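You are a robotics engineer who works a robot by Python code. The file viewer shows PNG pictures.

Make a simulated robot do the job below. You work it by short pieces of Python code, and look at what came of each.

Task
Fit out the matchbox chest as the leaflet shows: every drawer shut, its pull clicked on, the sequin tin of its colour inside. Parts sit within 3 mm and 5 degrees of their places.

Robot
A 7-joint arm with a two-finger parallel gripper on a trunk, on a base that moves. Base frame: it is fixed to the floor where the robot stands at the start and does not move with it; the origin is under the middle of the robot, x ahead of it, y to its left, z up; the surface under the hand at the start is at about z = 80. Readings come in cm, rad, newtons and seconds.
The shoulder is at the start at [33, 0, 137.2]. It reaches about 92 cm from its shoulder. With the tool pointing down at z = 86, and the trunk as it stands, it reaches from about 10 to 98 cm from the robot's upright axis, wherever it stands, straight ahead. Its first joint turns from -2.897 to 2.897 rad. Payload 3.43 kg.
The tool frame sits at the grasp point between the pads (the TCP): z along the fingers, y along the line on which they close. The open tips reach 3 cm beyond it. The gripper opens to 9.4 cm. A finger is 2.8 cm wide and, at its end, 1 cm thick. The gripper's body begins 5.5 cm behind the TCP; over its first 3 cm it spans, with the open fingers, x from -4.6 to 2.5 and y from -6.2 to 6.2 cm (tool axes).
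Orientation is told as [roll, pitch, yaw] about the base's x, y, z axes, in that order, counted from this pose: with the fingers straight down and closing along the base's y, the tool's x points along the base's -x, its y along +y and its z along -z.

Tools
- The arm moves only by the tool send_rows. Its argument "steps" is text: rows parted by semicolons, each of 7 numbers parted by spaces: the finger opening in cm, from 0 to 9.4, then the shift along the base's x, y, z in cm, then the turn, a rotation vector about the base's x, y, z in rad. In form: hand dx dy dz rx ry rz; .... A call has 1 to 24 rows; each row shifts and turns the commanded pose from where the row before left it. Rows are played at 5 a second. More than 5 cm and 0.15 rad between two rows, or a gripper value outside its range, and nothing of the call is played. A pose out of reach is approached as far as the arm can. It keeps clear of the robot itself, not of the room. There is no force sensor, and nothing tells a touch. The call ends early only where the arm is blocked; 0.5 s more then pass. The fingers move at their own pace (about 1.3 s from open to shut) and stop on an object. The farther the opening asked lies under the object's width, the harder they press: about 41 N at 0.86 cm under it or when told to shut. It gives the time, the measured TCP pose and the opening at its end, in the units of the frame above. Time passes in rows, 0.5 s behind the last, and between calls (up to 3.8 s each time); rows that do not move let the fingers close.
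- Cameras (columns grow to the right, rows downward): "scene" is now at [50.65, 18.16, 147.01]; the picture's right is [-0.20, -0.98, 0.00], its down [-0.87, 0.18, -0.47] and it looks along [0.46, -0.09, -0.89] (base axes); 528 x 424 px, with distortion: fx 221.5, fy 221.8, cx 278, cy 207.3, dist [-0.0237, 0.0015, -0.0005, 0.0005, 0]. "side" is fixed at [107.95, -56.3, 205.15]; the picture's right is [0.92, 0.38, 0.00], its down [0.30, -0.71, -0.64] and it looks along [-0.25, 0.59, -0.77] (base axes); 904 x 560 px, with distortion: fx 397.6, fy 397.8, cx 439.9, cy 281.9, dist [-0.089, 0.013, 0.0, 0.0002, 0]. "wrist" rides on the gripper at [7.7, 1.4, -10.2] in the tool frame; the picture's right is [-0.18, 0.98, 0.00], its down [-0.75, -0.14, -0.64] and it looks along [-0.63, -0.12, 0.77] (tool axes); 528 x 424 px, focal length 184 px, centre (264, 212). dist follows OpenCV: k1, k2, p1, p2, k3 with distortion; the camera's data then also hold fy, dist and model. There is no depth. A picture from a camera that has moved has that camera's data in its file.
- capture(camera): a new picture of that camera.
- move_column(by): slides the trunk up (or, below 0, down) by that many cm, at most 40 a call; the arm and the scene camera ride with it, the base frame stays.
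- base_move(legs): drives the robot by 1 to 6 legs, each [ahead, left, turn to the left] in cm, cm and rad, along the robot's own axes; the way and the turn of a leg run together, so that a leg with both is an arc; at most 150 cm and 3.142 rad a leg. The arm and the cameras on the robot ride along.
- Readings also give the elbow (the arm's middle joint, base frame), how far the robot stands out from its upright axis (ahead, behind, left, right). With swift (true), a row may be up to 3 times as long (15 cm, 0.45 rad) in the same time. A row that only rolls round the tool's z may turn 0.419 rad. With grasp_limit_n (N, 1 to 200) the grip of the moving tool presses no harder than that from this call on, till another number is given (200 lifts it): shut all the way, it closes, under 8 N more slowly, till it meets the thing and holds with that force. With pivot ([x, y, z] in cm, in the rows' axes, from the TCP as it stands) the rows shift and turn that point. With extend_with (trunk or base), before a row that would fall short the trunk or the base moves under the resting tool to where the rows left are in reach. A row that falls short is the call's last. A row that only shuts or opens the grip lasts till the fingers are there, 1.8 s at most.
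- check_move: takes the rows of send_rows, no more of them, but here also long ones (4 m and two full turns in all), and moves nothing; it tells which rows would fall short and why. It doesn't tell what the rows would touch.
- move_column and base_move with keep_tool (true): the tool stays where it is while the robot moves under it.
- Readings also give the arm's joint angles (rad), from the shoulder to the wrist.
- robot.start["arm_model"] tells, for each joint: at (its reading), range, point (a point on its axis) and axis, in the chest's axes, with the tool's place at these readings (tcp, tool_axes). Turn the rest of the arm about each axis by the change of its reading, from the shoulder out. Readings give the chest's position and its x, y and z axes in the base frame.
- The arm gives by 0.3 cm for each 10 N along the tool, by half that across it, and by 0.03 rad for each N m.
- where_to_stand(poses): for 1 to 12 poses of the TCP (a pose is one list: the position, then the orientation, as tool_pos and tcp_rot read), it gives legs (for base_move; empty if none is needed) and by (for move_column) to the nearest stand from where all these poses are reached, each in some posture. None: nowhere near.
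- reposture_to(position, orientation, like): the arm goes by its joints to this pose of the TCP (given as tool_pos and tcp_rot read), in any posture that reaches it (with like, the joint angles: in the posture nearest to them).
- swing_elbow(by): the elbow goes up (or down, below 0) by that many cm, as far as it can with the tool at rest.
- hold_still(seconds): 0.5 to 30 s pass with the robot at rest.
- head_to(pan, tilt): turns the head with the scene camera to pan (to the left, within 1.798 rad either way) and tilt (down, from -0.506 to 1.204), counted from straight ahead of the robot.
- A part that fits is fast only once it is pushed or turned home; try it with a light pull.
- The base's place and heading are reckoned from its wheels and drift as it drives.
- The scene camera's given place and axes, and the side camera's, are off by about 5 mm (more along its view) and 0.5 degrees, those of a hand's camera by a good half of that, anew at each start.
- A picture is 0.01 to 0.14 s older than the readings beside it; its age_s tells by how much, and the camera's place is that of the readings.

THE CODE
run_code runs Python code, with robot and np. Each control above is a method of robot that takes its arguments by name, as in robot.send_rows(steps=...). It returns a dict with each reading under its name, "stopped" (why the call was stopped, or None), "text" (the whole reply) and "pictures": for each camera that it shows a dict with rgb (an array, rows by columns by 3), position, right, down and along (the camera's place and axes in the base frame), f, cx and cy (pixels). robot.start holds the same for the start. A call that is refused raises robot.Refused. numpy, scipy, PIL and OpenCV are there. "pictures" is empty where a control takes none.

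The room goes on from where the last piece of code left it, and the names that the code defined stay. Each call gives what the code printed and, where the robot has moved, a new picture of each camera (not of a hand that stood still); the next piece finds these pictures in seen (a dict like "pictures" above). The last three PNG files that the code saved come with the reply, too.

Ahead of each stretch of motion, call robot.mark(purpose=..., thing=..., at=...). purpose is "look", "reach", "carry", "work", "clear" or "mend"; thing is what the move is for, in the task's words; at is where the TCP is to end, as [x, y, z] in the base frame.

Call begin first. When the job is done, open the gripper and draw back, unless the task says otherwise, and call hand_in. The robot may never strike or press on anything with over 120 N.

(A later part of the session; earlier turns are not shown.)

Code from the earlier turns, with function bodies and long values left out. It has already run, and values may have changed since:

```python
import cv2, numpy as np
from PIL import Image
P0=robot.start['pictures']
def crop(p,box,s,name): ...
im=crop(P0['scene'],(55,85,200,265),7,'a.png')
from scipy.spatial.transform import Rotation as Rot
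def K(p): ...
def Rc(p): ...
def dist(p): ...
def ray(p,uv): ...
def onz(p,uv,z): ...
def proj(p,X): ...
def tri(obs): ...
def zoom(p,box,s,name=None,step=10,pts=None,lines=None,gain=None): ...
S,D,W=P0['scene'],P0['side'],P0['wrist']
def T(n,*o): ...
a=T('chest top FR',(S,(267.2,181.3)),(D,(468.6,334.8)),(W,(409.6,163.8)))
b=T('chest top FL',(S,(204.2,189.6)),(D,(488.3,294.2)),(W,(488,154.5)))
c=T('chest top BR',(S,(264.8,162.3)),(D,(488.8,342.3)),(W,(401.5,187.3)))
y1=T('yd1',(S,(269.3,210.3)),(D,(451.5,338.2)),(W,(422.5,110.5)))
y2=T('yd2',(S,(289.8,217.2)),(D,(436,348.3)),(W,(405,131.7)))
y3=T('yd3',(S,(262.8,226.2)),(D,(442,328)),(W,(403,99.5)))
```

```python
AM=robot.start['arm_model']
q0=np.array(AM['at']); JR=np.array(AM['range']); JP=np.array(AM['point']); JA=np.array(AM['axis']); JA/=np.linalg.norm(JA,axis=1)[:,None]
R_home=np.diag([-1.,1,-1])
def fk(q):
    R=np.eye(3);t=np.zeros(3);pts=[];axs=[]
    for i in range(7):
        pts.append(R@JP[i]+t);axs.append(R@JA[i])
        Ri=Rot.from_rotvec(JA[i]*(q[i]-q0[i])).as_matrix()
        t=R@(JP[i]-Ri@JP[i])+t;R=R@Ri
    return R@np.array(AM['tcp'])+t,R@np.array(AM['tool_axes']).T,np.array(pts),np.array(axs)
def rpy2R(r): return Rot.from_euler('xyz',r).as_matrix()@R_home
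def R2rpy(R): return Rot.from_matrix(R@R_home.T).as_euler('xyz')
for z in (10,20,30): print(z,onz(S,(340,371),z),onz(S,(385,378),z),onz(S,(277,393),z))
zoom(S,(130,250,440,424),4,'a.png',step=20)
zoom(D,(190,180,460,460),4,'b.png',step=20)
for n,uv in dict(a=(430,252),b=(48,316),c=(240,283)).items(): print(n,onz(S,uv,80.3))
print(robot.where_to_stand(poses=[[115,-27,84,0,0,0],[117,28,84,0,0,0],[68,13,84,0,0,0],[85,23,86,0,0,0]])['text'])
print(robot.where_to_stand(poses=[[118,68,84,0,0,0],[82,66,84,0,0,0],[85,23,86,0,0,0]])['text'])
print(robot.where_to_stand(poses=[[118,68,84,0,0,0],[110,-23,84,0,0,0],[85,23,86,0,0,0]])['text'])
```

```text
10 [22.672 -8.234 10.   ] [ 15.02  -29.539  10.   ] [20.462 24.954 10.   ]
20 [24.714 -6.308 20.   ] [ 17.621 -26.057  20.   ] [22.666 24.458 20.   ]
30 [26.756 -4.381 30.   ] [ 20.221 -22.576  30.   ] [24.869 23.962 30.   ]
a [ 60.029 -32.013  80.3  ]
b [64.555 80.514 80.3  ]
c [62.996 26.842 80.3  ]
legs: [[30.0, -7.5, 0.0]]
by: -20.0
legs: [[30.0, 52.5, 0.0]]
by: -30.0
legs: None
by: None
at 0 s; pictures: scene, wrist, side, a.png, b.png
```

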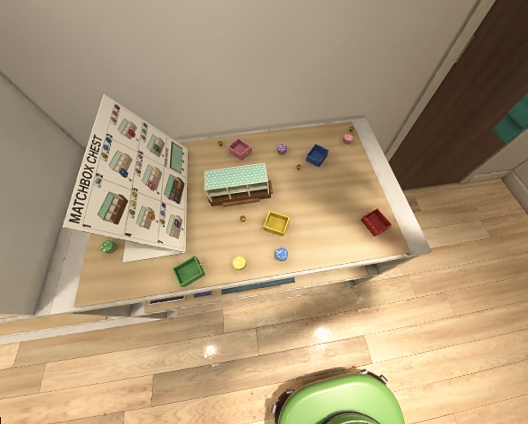

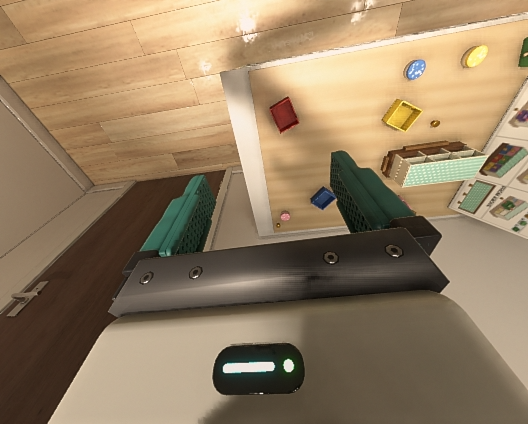

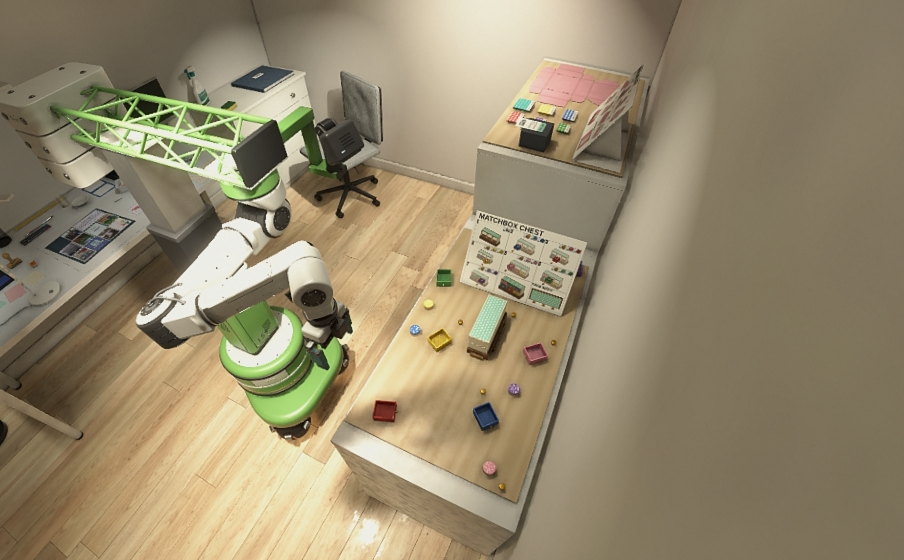

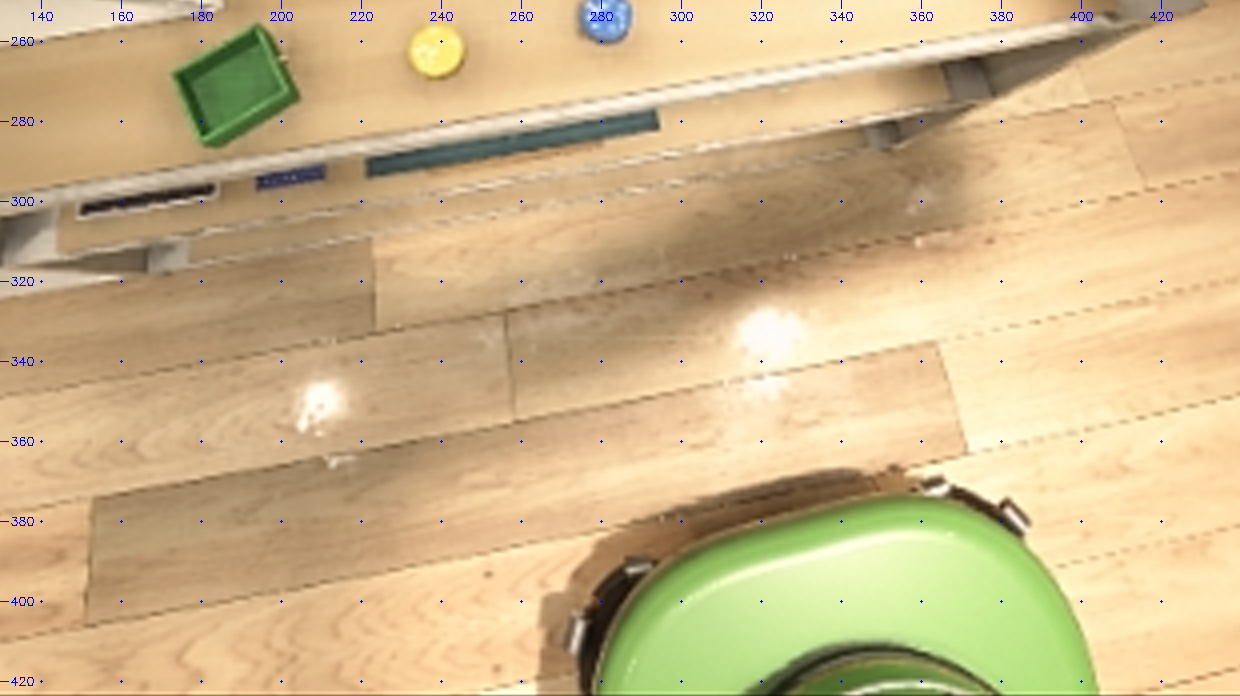

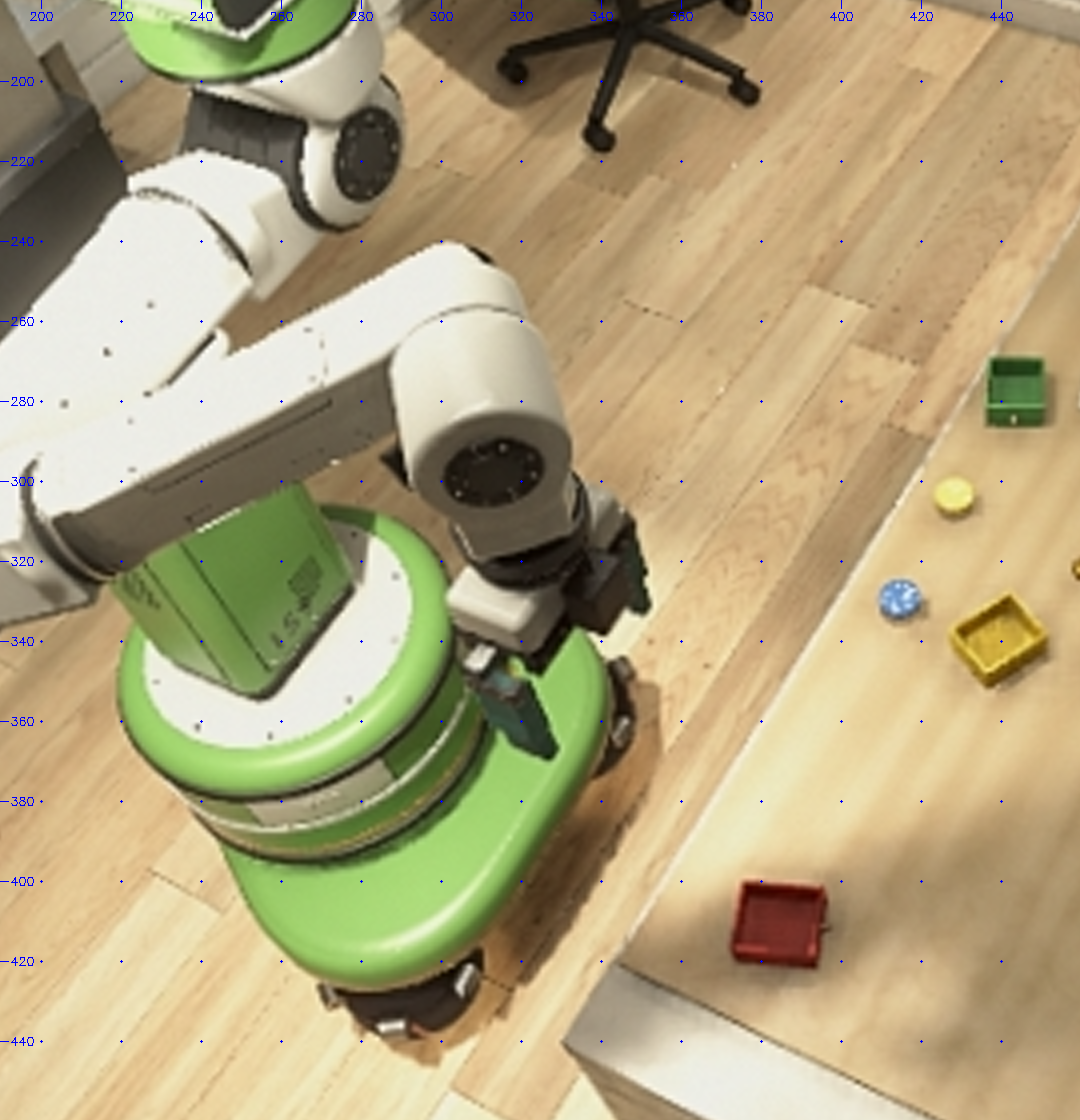

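```python
import time
def jac(q):
    p,R,pts,axs=fk(q)
    return p,R,np.vstack([np.cross(axs,p-pts).T/30,axs.T]),pts
def ik(pos,R,qi,it=60,null=0.0):
    q=np.array(qi,float)
    for k in range(it):
        p,Rq,J,pts=jac(q)
        e=np.r_[(pos-p)/30,Rot.from_matrix(R@Rq.T).as_rotvec()]
        if np.linalg.norm(e)<1e-4 and (null==0 or k>25): break
        mid=JR.mean(1);hw=(JR[:,1]-JR[:,0])/2;u=(q-mid)/hw
        w=1/(1+30*np.abs(u)**12)
        Jp=(w[:,None]*J.T)@np.linalg.inv(J@(w[:,None]*J.T)+1e-4*np.eye(6))
        dq=Jp@e
        if null and k<25: dq+=(np.eye(7)-np.linalg.pinv(J)@J)@(-null*u**7)
        n=np.abs(dq).max()
        if n>0.3: dq*=0.3/n
        q=np.clip(q+dq,JR[:,0],JR[:,1])
    p,Rq,pts,_=fk(q)
    return q,np.linalg.norm(pos-p)+30*np.linalg.norm(Rot.from_matrix(R@Rq.T).as_rotvec()),pts
Rz=lambda a:Rot.from_rotvec([0,0,a]).as_matrix()
Ry=lambda a:Rot.from_rotvec([0,a,0]).as_matrix()
Rx=lambda a:Rot.from_rotvec([a,0,0]).as_matrix()
dg=np.radians
def Rtool(yaw,pitch=0): # yaw: direction the hand camera looks to; pitch>0: fingers lean that way (camera side low)
    return Rz(yaw)@Ry(-pitch)@R_home
poses=dict(btin=([68.4,13.6,84],Rtool(0)),bdr=([105,-10,84],Rtool(dg(120))),slotL=([87,29.6,87],Rtool(0)),pull1=([81.3,23.5,84],Rtool(0,dg(30))),
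 pull1b=([84,23.5,84],Rtool(dg(180),dg(30))),
 pressL=([85.5,29.6,85.7],Rtool(dg(180),dg(-60))),pressR=([85.5,17,85.7],Rtool(dg(180),dg(-60))),rdr=([75,-20,84],Rtool(dg(200))),pinktin=([110,-23,84],Rtool(0)),
 pinkdr=([110,20,84],Rtool(dg(45))),gtin=([82,66,84],Rtool(0)),gdr=([70,40,84],Rtool(dg(110))),farpull=([114,-26,84],Rtool(dg(-35),dg(30))),rtin=([100,66,84],Rtool(0)))
for ch in ([51,10,125],[55,10,125],[55,15,120],[58,15,130]):
    print('chest',ch)
    for n,(p,R) in poses.items():
        best=None
        for j7 in (-2.3,0.76,2.6):
            qi=q0.copy();qi[6]=j7
            q,e,pts=ik(np.array(p)-ch,R,qi,null=0.5)
            if best is None or e<best[1]-0.01: best=(q,e,pts)
        q,e,pts=best
        print('  ',n,round(e,2),np.round(q,2),np.round(pts[3]+ch))
```

```text
chest [51, 10, 125]
   btin 8.18 [ 1.6   0.86 -2.57  2.57  0.41 -1.87  1.31] [ 52. -16.  98.]
   bdr 0.0 [ 1.02  1.2  -1.71  1.49  1.21 -1.41 -1.57] [ 72. -17. 111.]
   slotL 0.0 [ 0.52  1.26 -1.93  2.18  1.11 -1.48  1.75] [ 83.  -4. 112.]
   pull1 0.0 [ 1.06  0.75 -2.41  2.38 -0.05 -1.74  1.5 ] [64. -9. 96.]
   pull1b 0.0 [ 0.59  1.27 -1.93  1.96  1.67 -1.45 -1.76] [ 82.  -7. 113.]
   pressL 0.0 [ 0.91  0.61 -2.42  2.08 -0.66 -1.62 -1.57] [65. -3. 93.]
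   pressR 7.72 [ 1.3   0.89 -2.57  2.24 -0.69 -1.41 -1.48] [ 60. -15.  99.]
   rdr 0.0 [ 1.72  1.64 -2.32  2.22  1.12 -0.95 -2.86] [ 48. -27. 125.]
   pinktin 0.0 [ 0.76  1.17 -1.36  0.71  1.15 -1.41 -0.06] [ 78. -11. 111.]
   pinkdr 0.0 [ 0.44  1.17 -1.64  1.37  1.19 -1.43  0.18] [ 83.  -1. 110.]
   gtin 0.0 [-0.61  1.15 -1.5   1.09  1.17 -1.44  1.71] [ 77.  32. 110.]
   gdr 0.0 [ 0.11  1.18 -2.07  2.3   0.95 -1.49  0.39] [ 85.   9. 109.]
   farpull 0.0 [ 0.89  1.38 -2.02  0.67 -1.63  0.67 -2.56] [ 76. -16. 116.]
   rtin 5.96 [-0.69  1.3  -1.7   0.52  1.55 -1.25  1.23] [ 76.  36. 115.]
chest [55, 10, 125]
   btin 20.96 [ 1.68  0.94 -2.57  2.57  0.31 -1.84  1.36] [ 54. -18. 101.]
   bdr 0.0 [ 1.14  1.2  -1.77  1.66  1.18 -1.42 -1.5 ] [ 73. -20. 111.]
   slotL 0.0 [ 0.53  1.25 -1.98  2.29  1.06 -1.49  1.85] [ 87.  -4. 112.]
   pull1 0.0 [ 0.97  0.85 -2.53  2.45 -0.08 -1.78  1.71] [ 71. -10.  98.]
   pull1b 0.0 [ 0.64  1.25 -1.97  2.09  1.62 -1.44 -1.66] [ 85.  -8. 112.]
   pressL 0.0 [ 0.87  0.63 -2.52  2.13 -0.69 -1.74 -1.49] [69. -4. 93.]
   pressR 18.09 [ 1.34  0.83 -2.57  2.31 -0.85 -1.45 -1.51] [ 63. -14.  98.]
   rdr 0.0 [ 1.8   1.66 -2.37  2.29  1.05 -0.93 -2.87] [ 49. -27. 126.]
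   pinktin 0.0 [ 0.99  1.16 -1.5   1.08  1.17 -1.44  0.1 ] [ 77. -16. 110.]
   pinkdr 0.0 [ 0.53  1.18 -1.72  1.57  1.18 -1.44  0.3 ] [ 86.  -4. 110.]
   gtin 0.0 [-0.59  1.14 -1.54  1.22  1.16 -1.46  1.83] [ 81.  32. 110.]
   gdr 0.0 [ 0.05  1.18 -2.11  2.35  0.92 -1.5   0.51] [ 89.  12. 109.]
   farpull 0.0 [ 1.03  1.41 -2.    0.92 -1.83  0.7  -2.39] [ 77. -19. 117.]
   rtin 3.22 [-0.75  1.3  -1.69  0.47  1.55 -1.26  1.25] [ 78.  37. 115.]
chest [55, 15, 120]
   btin 25.12 [ 2.12  0.89 -2.57  2.57  0.37 -2.01  0.95] [43. -9. 94.]
   bdr 0.0 [ 1.19  1.33 -1.76  1.65  1.32 -1.41 -1.59] [ 72. -17. 111.]
   slotL 0.0 [ 0.66  1.4  -1.94  2.44  1.17 -1.47  1.83] [ 86.  -4. 112.]
   pull1 3.21 [ 1.35  0.75 -2.57  2.57 -0.15 -1.84  1.33] [62. -7. 91.]
   pull1b 0.0 [ 0.76  1.39 -1.94  2.22  1.73 -1.44 -1.7 ] [ 84.  -8. 112.]
   pressL 0.15 [ 0.88  0.83 -2.57  2.35 -0.62 -1.84 -1.45] [73. -3. 93.]
   pressR 20.11 [ 1.7   0.86 -2.57  2.48 -0.82 -1.23 -1.76] [ 54. -11.  94.]
   rdr 0.0 [ 1.72  1.92 -2.41  2.25  1.31 -0.71 -3.  ] [ 52. -21. 130.]
   pinktin 0.0 [ 0.99  1.27 -1.51  0.98  1.28 -1.46 -0.01] [ 78. -13. 109.]
   pinkdr 0.0 [ 0.65  1.32 -1.75  1.68  1.3  -1.43  0.29] [ 86.  -4. 110.]
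   gtin 0.0 [-0.4   1.28 -1.67  1.57  1.28 -1.47  1.99] [ 86.  32. 109.]
   gdr 0.0 [ 0.15  1.32 -2.12  2.56  0.98 -1.5   0.58] [ 91.  13. 109.]
   farpull 0.0 [ 1.07  1.47 -1.99  0.85 -1.65  0.72 -2.6 ] [ 76. -16. 115.]
   rtin 0.0 [-0.52  1.28 -1.49  0.86  1.3  -1.44  1.38] [ 84.  36. 110.]
chest [58, 15, 130]
   btin 54.13 [ 2.86  0.99 -2.57  2.57 -0.09 -1.89  0.39] [ 30.   5. 107.]
   bdr 0.0 [ 1.25  1.07 -1.76  1.58  1.06 -1.41 -1.67] [ 72. -14. 111.]
   slotL 0.0 [ 0.75  1.08 -2.15  2.33  0.83 -1.55  1.74] [ 83.  -4. 111.]
   pull1 19.04 [ 1.31  0.81 -2.57  2.41 -0.32 -1.58  1.57] [ 66.  -8. 102.]
   pull1b 0.0 [ 0.82  1.15 -2.1   2.12  1.45 -1.46 -1.74] [ 83.  -7. 113.]
   pressL 14.49 [ 0.88  0.81 -2.57  2.11 -0.7  -1.76 -1.19] [ 75.  -3. 102.]
   pressR 45.71 [ 1.93  1.07 -2.57  2.31 -1.18 -1.15 -1.51] [ 49. -15. 109.]
   rdr 0.0 [ 1.8   1.64 -2.5   2.11  1.04 -0.76 -2.99] [ 52. -22. 130.]
   pinktin 0.0 [ 0.98  1.05 -1.37  0.88  1.04 -1.39 -0.1 ] [ 79. -10. 112.]
   pinkdr 0.0 [ 0.69  1.03 -1.74  1.62  1.02 -1.45  0.22] [ 85.  -2. 110.]
   gtin 0.0 [-0.46  0.98 -1.57  1.42  0.98 -1.49  1.91] [ 84.  32. 109.]
   gdr 0.0 [ 0.23  1.   -2.32  2.37  0.66 -1.56  0.46] [ 88.  11. 108.]
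   farpull 0.0 [ 1.09  1.28 -1.95  0.76 -1.78  0.62 -2.63] [ 77. -14. 118.]
   rtin 0.0 [-0.64  1.1  -1.34  0.67  1.1  -1.34  1.32] [ 83.  38. 114.]
at 0 s; pictures: none, as the robot has not moved
```

```python
poses['pull1c']=([80.9,23.5,83.3],Rtool(0,dg(40)))
poses['pull1d']=([84.2,23.5,83.3],Rtool(dg(180),dg(40)))
poses['press45L']=([86,29.6,86],Rtool(dg(180),dg(-50)))
poses['press45R']=([86,17,86],Rtool(dg(180),dg(-50)))
for ch in ([48,0,137],[48,0,129],[46,0,125]):
    print('chest',ch)
    for n,(p,R) in poses.items():
        best=None
        for j7 in (-2.3,0.76,2.6):
            qi=q0.copy();qi[6]=j7
            q,e,pts=ik(np.array(p)-ch,R,qi,null=0.5)
            if best is None or e<best[1]-0.01: best=(q,e,pts)
        q,e,pts=best
        print('  ',n,round(e,2),np.round(q,2),np.round(pts[3]+ch))
for uv in [(478,148),(625,180),(472,222),(612,250)]:
    o,d=ray(D,uv); print(o+d*(82-o[1])/d[1])
```

```text
chest [48, 0, 137]
   btin 0.0 [ 0.93  0.87 -2.51  2.24  0.47 -1.49  1.73] [ 65. -20. 111.]
   bdr 0.0 [ 0.71  0.9  -1.52  1.13  0.94 -1.34 -1.61] [ 73. -16. 114.]
   slotL 0.0 [ 0.22  0.85 -1.72  1.64  0.84 -1.5   1.51] [ 76.  -2. 112.]
   pull1 0.0 [ 0.87  0.4  -2.21  1.82 -0.2  -1.48  1.41] [ 58.  -8. 102.]
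   pull1b 0.0 [ 0.24  0.98 -1.8   1.41  1.51 -1.45 -1.92] [ 78.  -4. 116.]
   pressL 0.0 [ 0.61  0.21 -1.94  1.44 -0.88 -1.24 -1.53] [ 55.  -1. 100.]
   pressR 0.0 [ 0.97  0.61 -2.49  1.71 -0.72 -1.33 -1.31] [ 61. -14. 105.]
   rdr 0.0 [ 1.59  1.25 -2.43  2.07  0.79 -1.07 -2.65] [ 50. -34. 123.]
   pinktin 2.45 [ 0.4   1.12 -1.76  0.28  1.62 -1.07 -0.09] [ 80.  -9. 120.]
   pinkdr 1.25 [-0.18  1.12 -1.78  0.45  1.55 -1.07 -0.11] [ 80.   9. 120.]
   gtin 10.89 [-1.04  1.13 -1.73  0.29  1.62 -1.05  1.35] [ 62.  31. 121.]
   gdr 0.0 [-0.11  0.78 -1.81  1.68  0.75 -1.49  0.01] [ 73.   6. 110.]
   farpull 0.0 [ 0.57  0.9  -1.32  0.58  0.52 -0.77  0.94] [ 75. -13. 115.]
   rtin 20.48 [-0.74  1.15 -1.75  0.5   1.54 -1.03  1.29] [ 70.  25. 121.]
   pull1c 0.0 [ 0.82  0.48 -2.33  1.77 -0.36 -1.44  1.62] [ 60.  -9. 103.]
   pull1d 0.0 [ 0.12  0.98 -1.74  1.16  1.71 -1.53 -2.09] [ 79.   0. 116.]
   press45L 0.0 [ 0.48  0.31 -1.87  1.55 -0.58 -1.35 -1.62] [ 59.  -2. 101.]
   press45R 0.0 [ 0.99  0.61 -2.42  1.81 -0.5  -1.32 -1.48] [ 60. -14. 105.]
chest [48, 0, 129]
   btin 0.0 [ 0.83  1.01 -2.4   2.46  0.61 -1.59  1.87] [ 70. -20. 107.]
   bdr 0.0 [ 0.81  1.09 -1.66  1.38  1.11 -1.41 -1.46] [ 73. -21. 111.]
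   slotL 0.0 [ 0.23  1.13 -1.81  1.84  1.08 -1.48  1.69] [ 81.  -4. 112.]
   pull1 0.0 [ 0.91  0.31 -2.11  2.02 -0.23 -1.69  1.2 ] [56. -5. 93.]
   pull1b 0.0 [ 0.29  1.16 -1.83  1.63  1.66 -1.46 -1.79] [ 81.  -6. 113.]
   pressL 0.0 [ 0.53  0.32 -1.94  1.71 -0.74 -1.46 -1.66] [59. -2. 93.]
   pressR 0.0 [ 0.99  0.65 -2.44  1.97 -0.65 -1.46 -1.49] [ 61. -16.  98.]
   rdr 0.0 [ 1.61  1.4  -2.33  2.27  0.9  -1.15 -2.62] [ 49. -36. 120.]
   pinktin 0.0 [ 0.62  1.1  -1.32  0.72  1.08 -1.37  0.1 ] [ 77. -16. 113.]
   pinkdr 0.0 [ 0.02  1.09 -1.41  0.85  1.11 -1.37  0.05] [ 81.   3. 113.]
   gtin 7.02 [-0.95  1.25 -1.72  0.47  1.55 -1.19  1.45] [ 65.  31. 117.]
   gdr 0.0 [-0.12  1.07 -1.89  1.9   0.99 -1.47  0.21] [ 79.   7. 110.]
   farpull 0.0 [ 0.7   1.35 -2.13  0.65 -1.69  0.65 -2.3 ] [ 77. -20. 119.]
   rtin 17.04 [-0.77  1.26 -1.71  0.44  1.56 -1.16  1.21] [ 70.  27. 117.]
   pull1c 0.0 [ 0.86  0.45 -2.26  1.99 -0.36 -1.62  1.44] [59. -9. 95.]
   pull1d 0.0 [ 0.22  1.14 -1.79  1.43  1.83 -1.53 -1.93] [ 81.  -4. 113.]
   press45L 0.0 [ 0.4   0.49 -1.9   1.81 -0.41 -1.61 -1.62] [64. -3. 96.]
   press45R 0.0 [ 1.    0.63 -2.35  2.05 -0.44 -1.49 -1.65] [ 61. -15.  97.]
chest [46, 0, 125]
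   btin 0.0 [ 0.77  1.12 -2.28  2.53  0.75 -1.59  1.92] [ 71. -20. 107.]
   bdr 0.0 [ 0.77  1.19 -1.66  1.37  1.21 -1.41 -1.45] [ 73. -21. 111.]
   slotL 0.0 [ 0.22  1.25 -1.79  1.85  1.2  -1.46  1.69] [ 81.  -4. 113.]
   pull1 0.0 [ 0.72  0.06 -1.69  2.04 -0.37 -1.72  0.87] [50.  2. 88.]
   pull1b 0.0 [ 0.28  1.25 -1.8   1.63  1.75 -1.47 -1.8 ] [ 81.  -6. 113.]
   pressL 0.0 [ 0.42  0.42 -1.84  1.79 -0.64 -1.55 -1.69] [60. -2. 91.]
   pressR 0.0 [ 1.01  0.61 -2.34  2.05 -0.61 -1.46 -1.65] [ 58. -15.  93.]
   rdr 0.0 [ 1.57  1.47 -2.24  2.31  1.02 -1.17 -2.61] [ 49. -37. 119.]
   pinktin 0.0 [ 0.56  1.18 -1.34  0.64  1.16 -1.39  0.07] [ 77. -15. 112.]
   pinkdr 0.0 [-0.    1.18 -1.43  0.8   1.19 -1.4   0.02] [ 81.   4. 111.]
   gtin 6.61 [-0.94  1.3  -1.69  0.45  1.56 -1.25  1.41] [ 64.  31. 115.]
   gdr 0.0 [-0.11  1.19 -1.88  1.94  1.11 -1.44  0.23] [ 79.   7. 110.]
   farpull 0.0 [ 0.73  0.98 -1.3   0.99  0.52 -1.12  0.94] [ 72. -18. 105.]
   rtin 16.99 [-0.73  1.31 -1.68  0.5   1.55 -1.24  1.25] [ 70.  27. 115.]
   pull1c 0.0 [ 0.91  0.31 -2.13  2.04 -0.4  -1.64  1.2 ] [54. -5. 89.]
   pull1d 0.0 [ 0.21  1.23 -1.77  1.43  1.91 -1.56 -1.93] [ 81.  -4. 112.]
   press45L 0.0 [ 0.31  0.71 -1.92  1.9  -0.21 -1.72 -1.49] [69. -4. 96.]
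   press45R 0.0 [ 0.98  0.58 -2.21  2.11 -0.39 -1.53 -1.8 ] [ 59. -14.  93.]
[ 67.047  82.    117.382]
[124.842  82.    118.585]
[66.992 82.    77.464]
[131.06   82.     83.855]
at 0 s; pictures: none, as the robot has not moved
```

```python
from scipy.spatial.transform import Slerp
class St: pass
st=St(); st.r=robot.start; st.hand=9.4
st.p=np.array(robot.start['tool_pos'],float); st.R=rpy2R([0,0,0])
LOG=[]
def upd(r):
    st.r=r; st.mp=np.array(r['tool_pos'],float); st.mR=rpy2R(r['tcp_rot']); st.gap=r['finger_gap']; st.q=np.array(r['joint angles']); st.ch=np.array(r['chest position'])
def show():
    r=st.r
    print('t',r['time'],'stop',r['stopped'],'tcp',st.mp,'rpy',r['tcp_rot'],'gap',st.gap,'err',st.mp-st.p,np.round(Rot.from_matrix(st.mR@st.R.T).as_rotvec(),3),'\n  q',st.q,'elbow',r['elbow'],'chest',st.ch,'base',r['robot x, y, heading'])
def sync(): st.p=st.mp.copy(); st.R=st.mR.copy()
robot.mark(purpose='reach',thing='blue sequin tin',at=[83,-22.7,127.9])
r=robot.base_move(legs=[[16,0,0]])
upd(r); sync(); show(); print(r['text'])
```

```text
t 2.1 stop None tcp [ 83.27 -22.97 127.96] rpy [0.0, -0.001, -0.003] gap 9.4 err [0. 0. 0.] [0. 0. 0.] 
  q [ 1.55   1.58  -1.206  2.272  1.82  -1.841  0.759] elbow [53.27, -37.05, 138.69] chest [ 49.19  -0.31 137.2 ] base [16.72, -0.19, -0.004]
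time: 2.1
tool_pos: [83.27, -22.97, 127.96]
tcp_rot: [0.0, -0.001, -0.003]
finger_gap: 9.4
joint angles: [1.55, 1.58, -1.206, 2.272, 1.82, -1.841, 0.759]
elbow: [53.27, -37.05, 138.69]
trunk travel left (down, up): [-56.7, 4.3]
robot x, y, heading: [16.72, -0.19, -0.004]
stands out: [72.1, 45.0, 29.0, 44.1]
chest position: [49.19, -0.31, 137.2]
chest axes: [[1.0, -0.003, -0.0003], [0.003, 1.0, 0.0001], [0.0003, -0.0001, 1.0]]
head pan, tilt: [-0.204, 1.087]
at 2 s; pictures: scene, wrist, side
```

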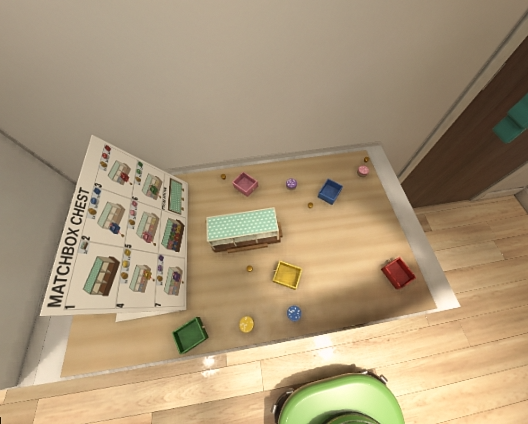

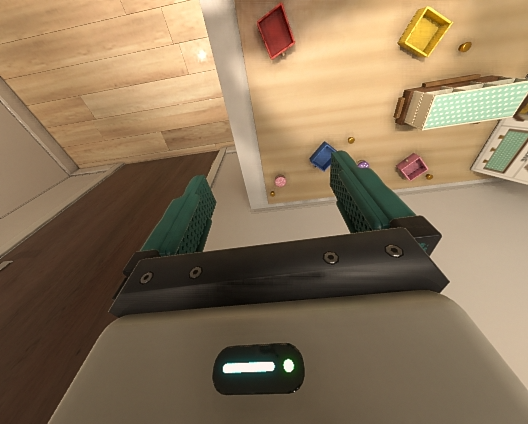

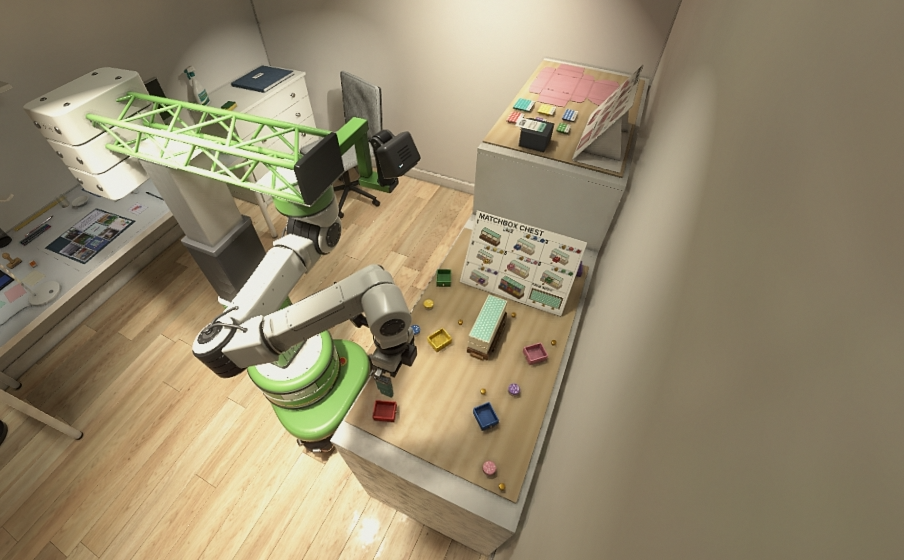

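```python
P1=dict(seen); S1=seen['scene'];W1=seen['wrist']
def build(wps,vmax=4.2,wmax=0.135,acc=1.4,blend=5.0,h0=None,p0=None,R0=None):
    # wps: list of (pos,R,hand[,blend]); returns list of (hand,pos,R)
    P=[st.p if p0 is None else p0]+[np.array(w[0],float) for w in wps]; Rs=[st.R if R0 is None else R0]+[w[1] for w in wps]
    H=[st.hand if h0 is None else h0]+[w[2] for w in wps]; B=[0]+[(w[3] if len(w)>3 else blend) for w in wps]
    k=vmax/wmax
    def lerp(a,b,t):
        return (a[0]+(b[0]-a[0])*t, Rot.from_rotvec(Rot.from_matrix(b[1]@a[1].T).as_rotvec()*t).as_matrix()@a[1], a[2]+(b[2]-a[2])*t)
    def L(a,b): return max(np.linalg.norm(b[0]-a[0]),k*np.linalg.norm(Rot.from_matrix(b[1]@a[1].T).as_rotvec()))
    N=[(P[i],Rs[i],H[i]) for i in range(len(P))]; dense=[N[0]]; cur=N[0]
    for i in range(1,len(N)):
        if i<len(N)-1 and B[i]>0:
            l1=max(L(N[i-1],N[i]),1e-6);l2=max(L(N[i],N[i+1]),1e-6)
            a=lerp(N[i],N[i-1],min(0.5,B[i]/l1));b=lerp(N[i],N[i+1],min(0.5,B[i]/l2))
            dense+=[lerp(cur,a,t) for t in np.linspace(0,1,40)[1:]]
            dense+=[lerp(lerp(a,N[i],t),lerp(N[i],b,t),t) for t in np.linspace(0,1,25)[1:]]; cur=b
        else:
            dense+=[lerp(cur,N[i],t) for t in np.linspace(0,1,40)[1:]]; cur=N[i]
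    s=np.r_[0,np.cumsum([L(dense[i],dense[i+1])+1e-9 for i in range(len(dense)-1)])]
    n=1
    while True:
        v=np.array([min(vmax,acc*(i+0.7),acc*0.8*(n-i-0.4)) for i in range(n)])
        if v.sum()>=s[-1]: break
        n+=1
    ss=np.cumsum(v)/v.sum()*s[-1]; out=[]
    for x in ss:
        j=min(np.searchsorted(s,x),len(s)-1); j=max(j,1)
        o=lerp(dense[j-1],dense[j],min(1,(x-s[j-1])/(s[j]-s[j-1]))); out.append((o[2],o[0],o[1]))
    return out
def totext(tr,p=None,R=None):
    p=st.p if p is None else p;R=st.R if R is None else R;rows=[]
    for h,pp,RR in tr:
        d=pp-p;w=Rot.from_matrix(RR@R.T).as_rotvec();rows.append('%.2f %.3f %.3f %.3f %.5f %.5f %.5f'%(h,*d,*w));p,R=pp,RR
    return '; '.join(rows)
def play(tr,**kw):
    n=len(tr);m=(n+23)//24;sz=(n+m-1)//m
    for i in range(0,n,sz):
        part=tr[i:i+sz]
        r=robot.send_rows(steps=totext(part),**kw); upd(r); st.hand,st.p,st.R=part[-1][0],part[-1][1].copy(),part[-1][2].copy()
        LOG.append(r['text'])
        if r['stopped'] or np.linalg.norm(st.mp-st.p)>1.5:
            print('!!!',r['text']); show(); raise RuntimeError('stopped')
    show(); return r
def go(wps,vmax=4.2,wmax=0.135,acc=1.4,blend=5.0,**kw): return play(build(wps,vmax,wmax,acc,blend),**kw)
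def chk(wps,**kw):
    tr=build(wps,**kw); n=len(tr); idx=sorted(set(np.linspace(0,n-1,min(n,24)).round().astype(int)))
    r=robot.check_move(steps=totext([tr[i] for i in idx])); print(n,'rows;',r['text']); 
    q=st.q.copy();lo=999
    for h,p,R in tr:
        q,e,pts=ik(p-st.ch,R,q,it=8); lo=min(lo,pts[3][2]+st.ch[2])
    print('  my ik',np.round(q,2),round(e,2),'elbow',np.round(pts[3]+st.ch),'lowest',round(lo))
def grip(h,**kw): return play([(h,st.p.copy(),st.R.copy())],**kw)
PICS={}
def cap(name,cam='wrist'):
    r=robot.capture(camera=cam); p=dict(r['pictures'][cam]); p['tp']=np.array(r.get('tool_pos',st.mp),float); p['tR']=rpy2R(r['tcp_rot']) if 'tcp_rot' in r else st.mR; p['gap']=r.get('finger_gap',st.gap); p['cam']=cam; PICS[name]=p; return p
zoom(S1,(230,250,320,335),11,'a.png')
zoom(S1,(280,150,380,220),11,'b.png')
zoom(P0['side'],(465,392,510,438),20,'c.png',step=5)
```

```text
at 2 s; pictures: a.png, b.png, c.png
```

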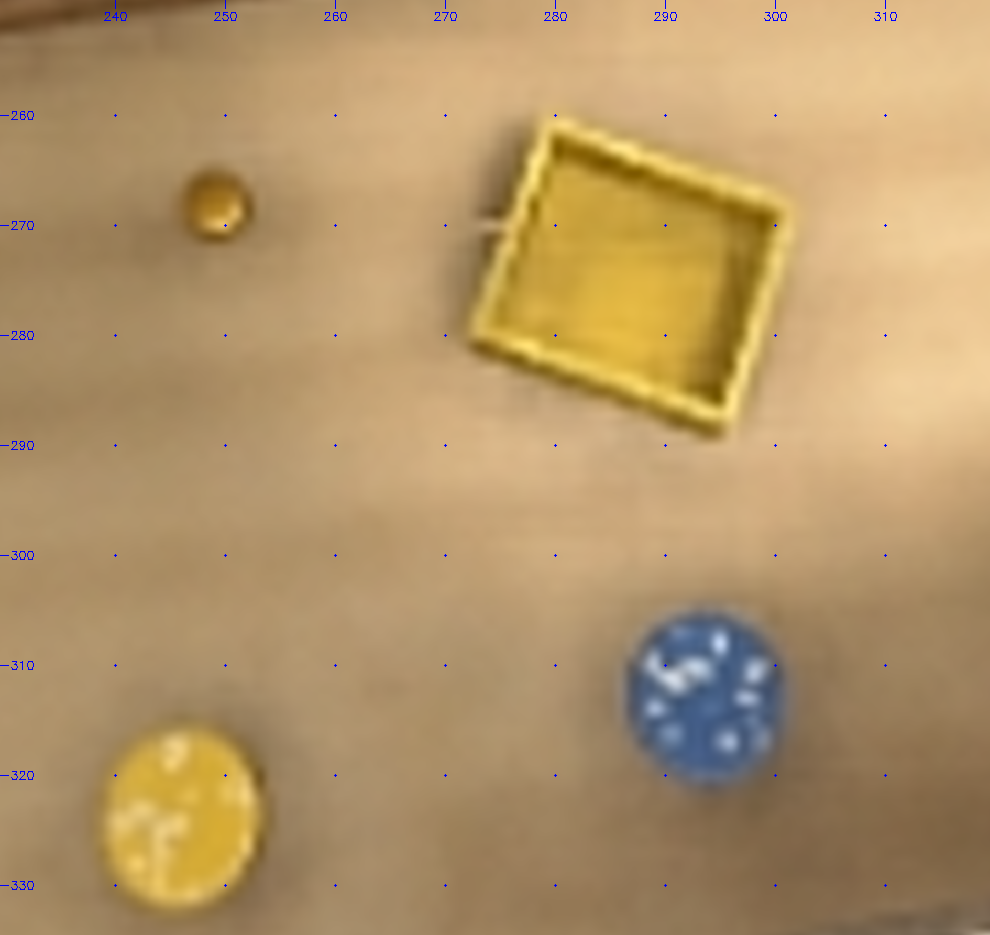

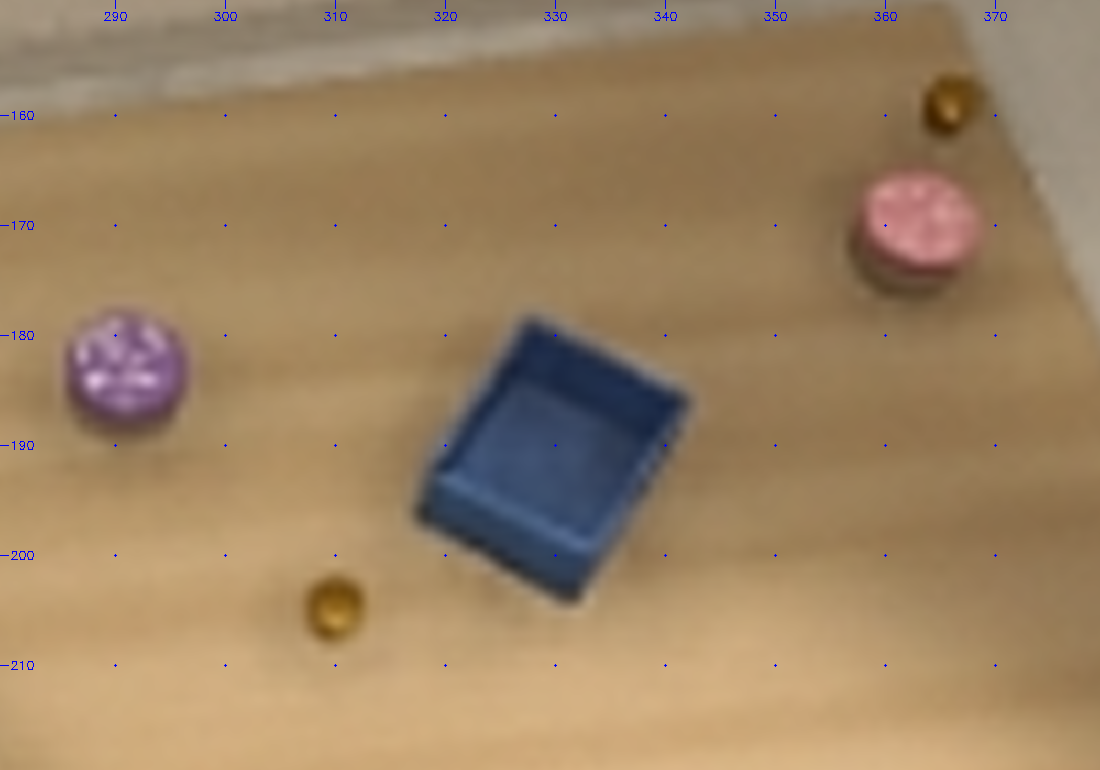

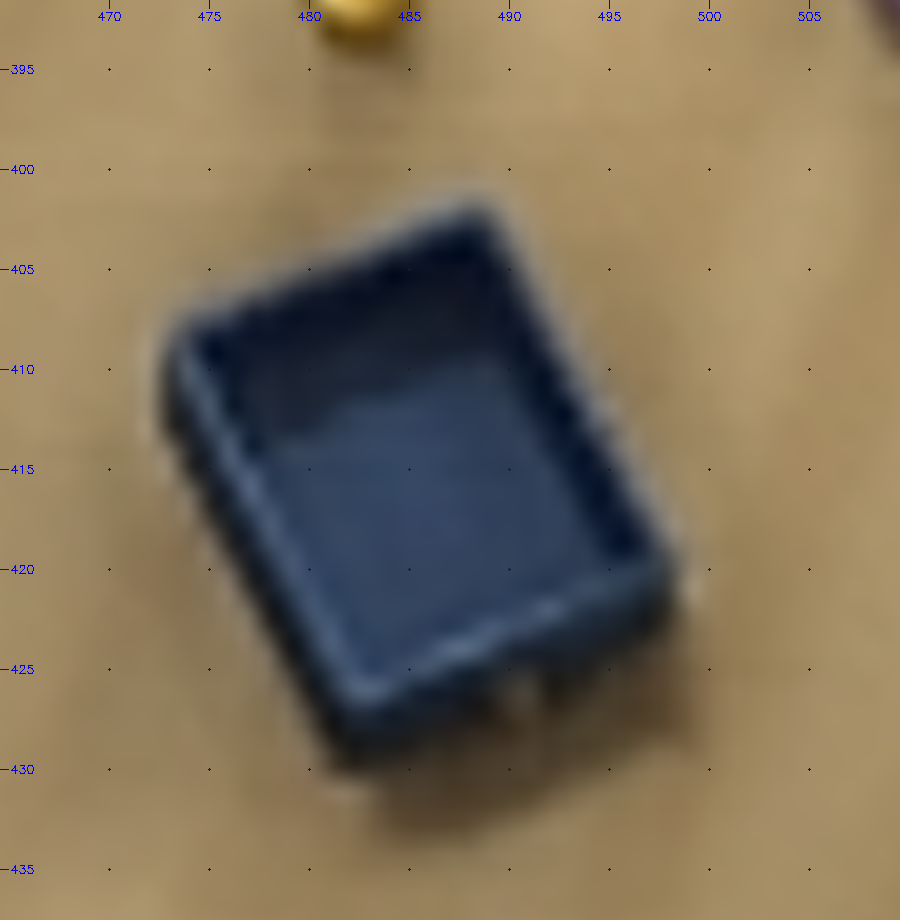

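```python
bt=onz(S1,(293.8,312.8),82.5);print('btin',bt,onz(S1,(286.4,312.5),82.5),onz(S1,(301.2,312.8),82.5))
cs=[onz(S1,uv,83.7) for uv in [(327.6,177.7),(342.6,185.8),(333.6,200),(317.8,192.4)]]
cs2=[onz(D,uv,83.7) for uv in [(498.6,419.6),(482,427.3),(473,408),(488.8,401.3)]]
for c in (cs,cs2):
    c=np.array(c);print(c,c.mean(0)); v=(c[2]+c[3]-c[0]-c[1])/2; print(np.linalg.norm(v),np.degrees(np.arctan2(v[1],v[0])),np.linalg.norm(c[0]-c[1]),np.linalg.norm(c[2]-c[3]))
cs=np.array([onz(S1,uv,83.7) for uv in [(279.2,259.7),(272.4,280.3),(296.3,288.6),(302.3,267.8)]]);c=cs;print(c,c.mean(0)); v=(c[2]+c[3]-c[0]-c[1])/2; print(np.linalg.norm(v),np.degrees(np.arctan2(v[1],v[0])),np.linalg.norm(c[0]-c[1]),np.linalg.norm(c[2]-c[3]))
chk([([bt[0],bt[1],92],Rtool(dg(45)),6.5)])
chk([([bt[0],bt[1],92],Rtool(dg(45)),6.5),([bt[0],bt[1],84],Rtool(dg(45)),6.5)])
```

```text
btin [68.308 13.351 82.5  ] [68.782 15.249 82.5  ] [67.902 11.436 82.5  ]
[[107.16   -8.169  83.7  ]
 [102.907 -12.151  83.7  ]
 [ 98.237  -7.362  83.7  ]
 [102.115  -3.11   83.7  ]] [102.605  -7.698  83.7  ]
6.916826949230393 134.60583715368264 5.826401031854645 5.755269266702896
[[107.439  -7.541  83.7  ]
 [103.439 -11.804  83.7  ]
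 [ 98.766  -7.001  83.7  ]
 [102.695  -2.969  83.7  ]] [103.085  -7.329  83.7  ]
6.6444411547987166 135.12966601567112 5.84560611287861 5.629883484164902
[[82.643 14.248 83.7  ]
 [77.43  17.277 83.7  ]
 [73.956 11.352 83.7  ]
 [79.04   8.335 83.7  ]] [78.267 12.803 83.7  ]
6.8961356617616225 -120.87109787419764 6.029007806048244 5.911375911436573
16 rows; would fall short: row 5, 6, 7, 8, 9, 10, 11, 12, 13, 14, 15, 16 (row 5: joint 4 at its end (1 is at the shoulder); short by 2.9 cm and 0.035 rad; another posture of the arm reaches the last pose; with extend_with the robot looks for a place from which the rows are in reach)
  my ik [ 1.3   0.6  -2.53  2.44  0.35 -1.91  0.64] 0.0 elbow [ 56. -17. 105.] lowest 105
18 rows; would fall short: row 5, 6, 7, 8, 9, 10, 11, 12, 13, 14, 15, 16, 17 (row 5: joint 4 at its end (1 is at the shoulder); short by 2.7 cm and 0.035 rad; another posture of the arm reaches the last pose; with extend_with the robot looks for a place from which the rows are in reach)
  my ik [ 1.1   0.74 -2.57  2.24  0.38 -1.58  0.81] 0.06 elbow [ 61. -20. 108.] lowest 105
at 2 s; pictures: scene, wrist, side
```

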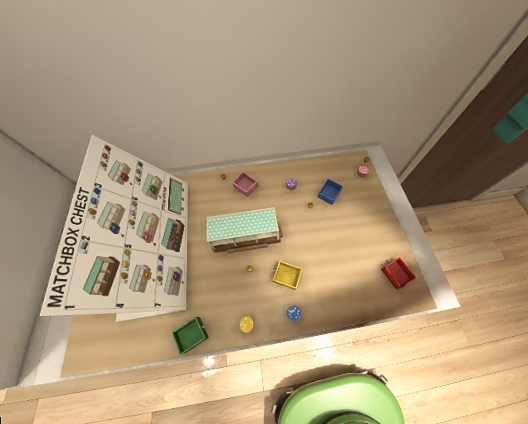

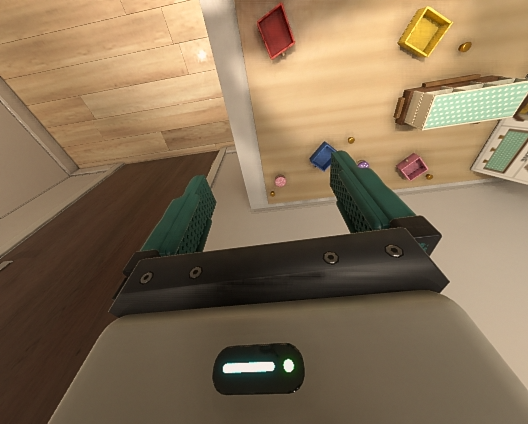

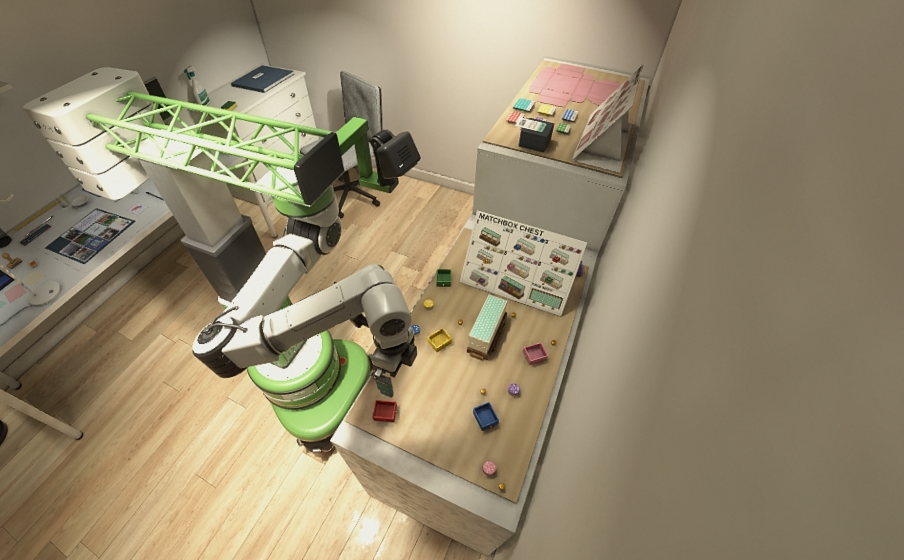

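```python
class Quiet: pass
w=[([84,-5,102],Rtool(dg(20)),7.5,20),([76,11,93],Rtool(dg(40)),6.5,6),([bt[0],bt[1],90],Rtool(dg(45)),6.5)]
chk(w)
chk(w+[([bt[0],bt[1],84],Rtool(dg(45)),6.5)])
```

```text
18 rows; every row is in reach
  my ik [ 1.09  0.76 -2.49  2.41  0.44 -1.74  0.84] 0.0 elbow [ 62. -20. 108.] lowest 108
19 rows; every row is in reach
  my ik [ 1.1   0.75 -2.57  2.24  0.38 -1.58  0.81] 0.03 elbow [ 61. -20. 108.] lowest 108
at 2 s; pictures: scene, wrist, side
```

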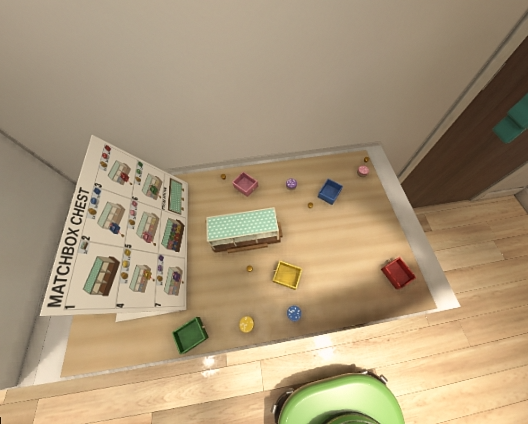

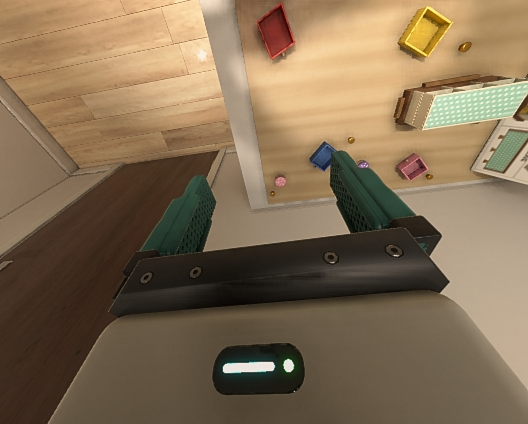

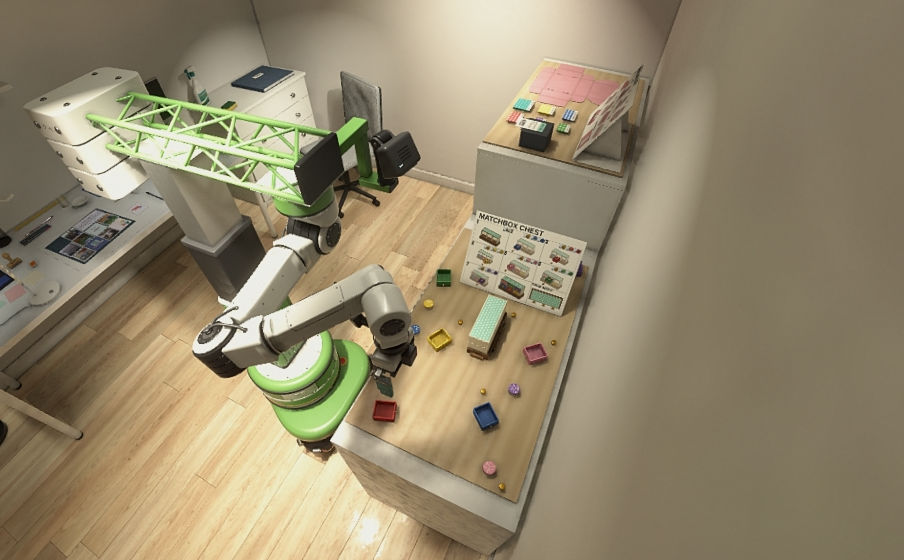

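```python
cap('w1')
robot.mark(purpose='reach',thing='blue sequin tin',at=[bt[0],bt[1],90])
go([([85,-7,104],Rtool(dg(18)),7.5,20),([77,8,95],Rtool(dg(35)),6.5)])
cap('w2')
go([([bt[0],bt[1],90],Rtool(dg(45)),6.5)])
cap('w3')
zoom(PICS['w2'],(100,0,528,260),3,'a.png',step=20)
zoom(PICS['w3'],(130,20,460,270),4,'b.png',step=20)
print({k:v for k,v in PICS['w3'].items() if k!='rgb'})
```

```text
t 5.7 stop None tcp [76.82  7.84 95.25] rpy [0.003, 0.0, 0.608] gap 6.6 err [-0.18 -0.16  0.25] [ 0.002  0.002 -0.003] 
  q [ 0.993  1.091 -2.218  2.442  0.787 -1.58   0.998] elbow [68.98, -25.08, 118.13] chest [ 49.13  -0.04 137.14] base [16.67, -0.19, -0.004]
t 7.3 stop None tcp [68.   13.34 89.99] rpy [0.0, 0.001, 0.783] gap 6.6 err [-0.308 -0.011 -0.01 ] [-0.001  0.001 -0.002] 
  q [ 0.874  0.951 -2.478  2.428  0.525 -1.59   1.066] elbow [69.09, -20.65, 113.39] chest [ 49.13  -0.05 137.14] base [16.67, -0.19, -0.004]
{'position': array([ 61.38,   8.87, 100.26]), 'right': array([-0.562,  0.827, -0.001]), 'down': array([0.634, 0.431, 0.642]), 'along': array([ 0.531,  0.36 , -0.767]), 'f': 183.9, 'cx': 264.0, 'cy': 212.0, 'age_s': 0.086, 'tp': array([68.  , 13.34, 89.99]), 'tR': array([[-0.709, -0.705, -0.001],
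       [-0.705,  0.709, -0.001],
       [ 0.001,  0.   , -1.   ]]), 'gap': 6.6, 'cam': 'wrist'}
at 7 s; pictures: scene, wrist, side, a.png, b.png
```

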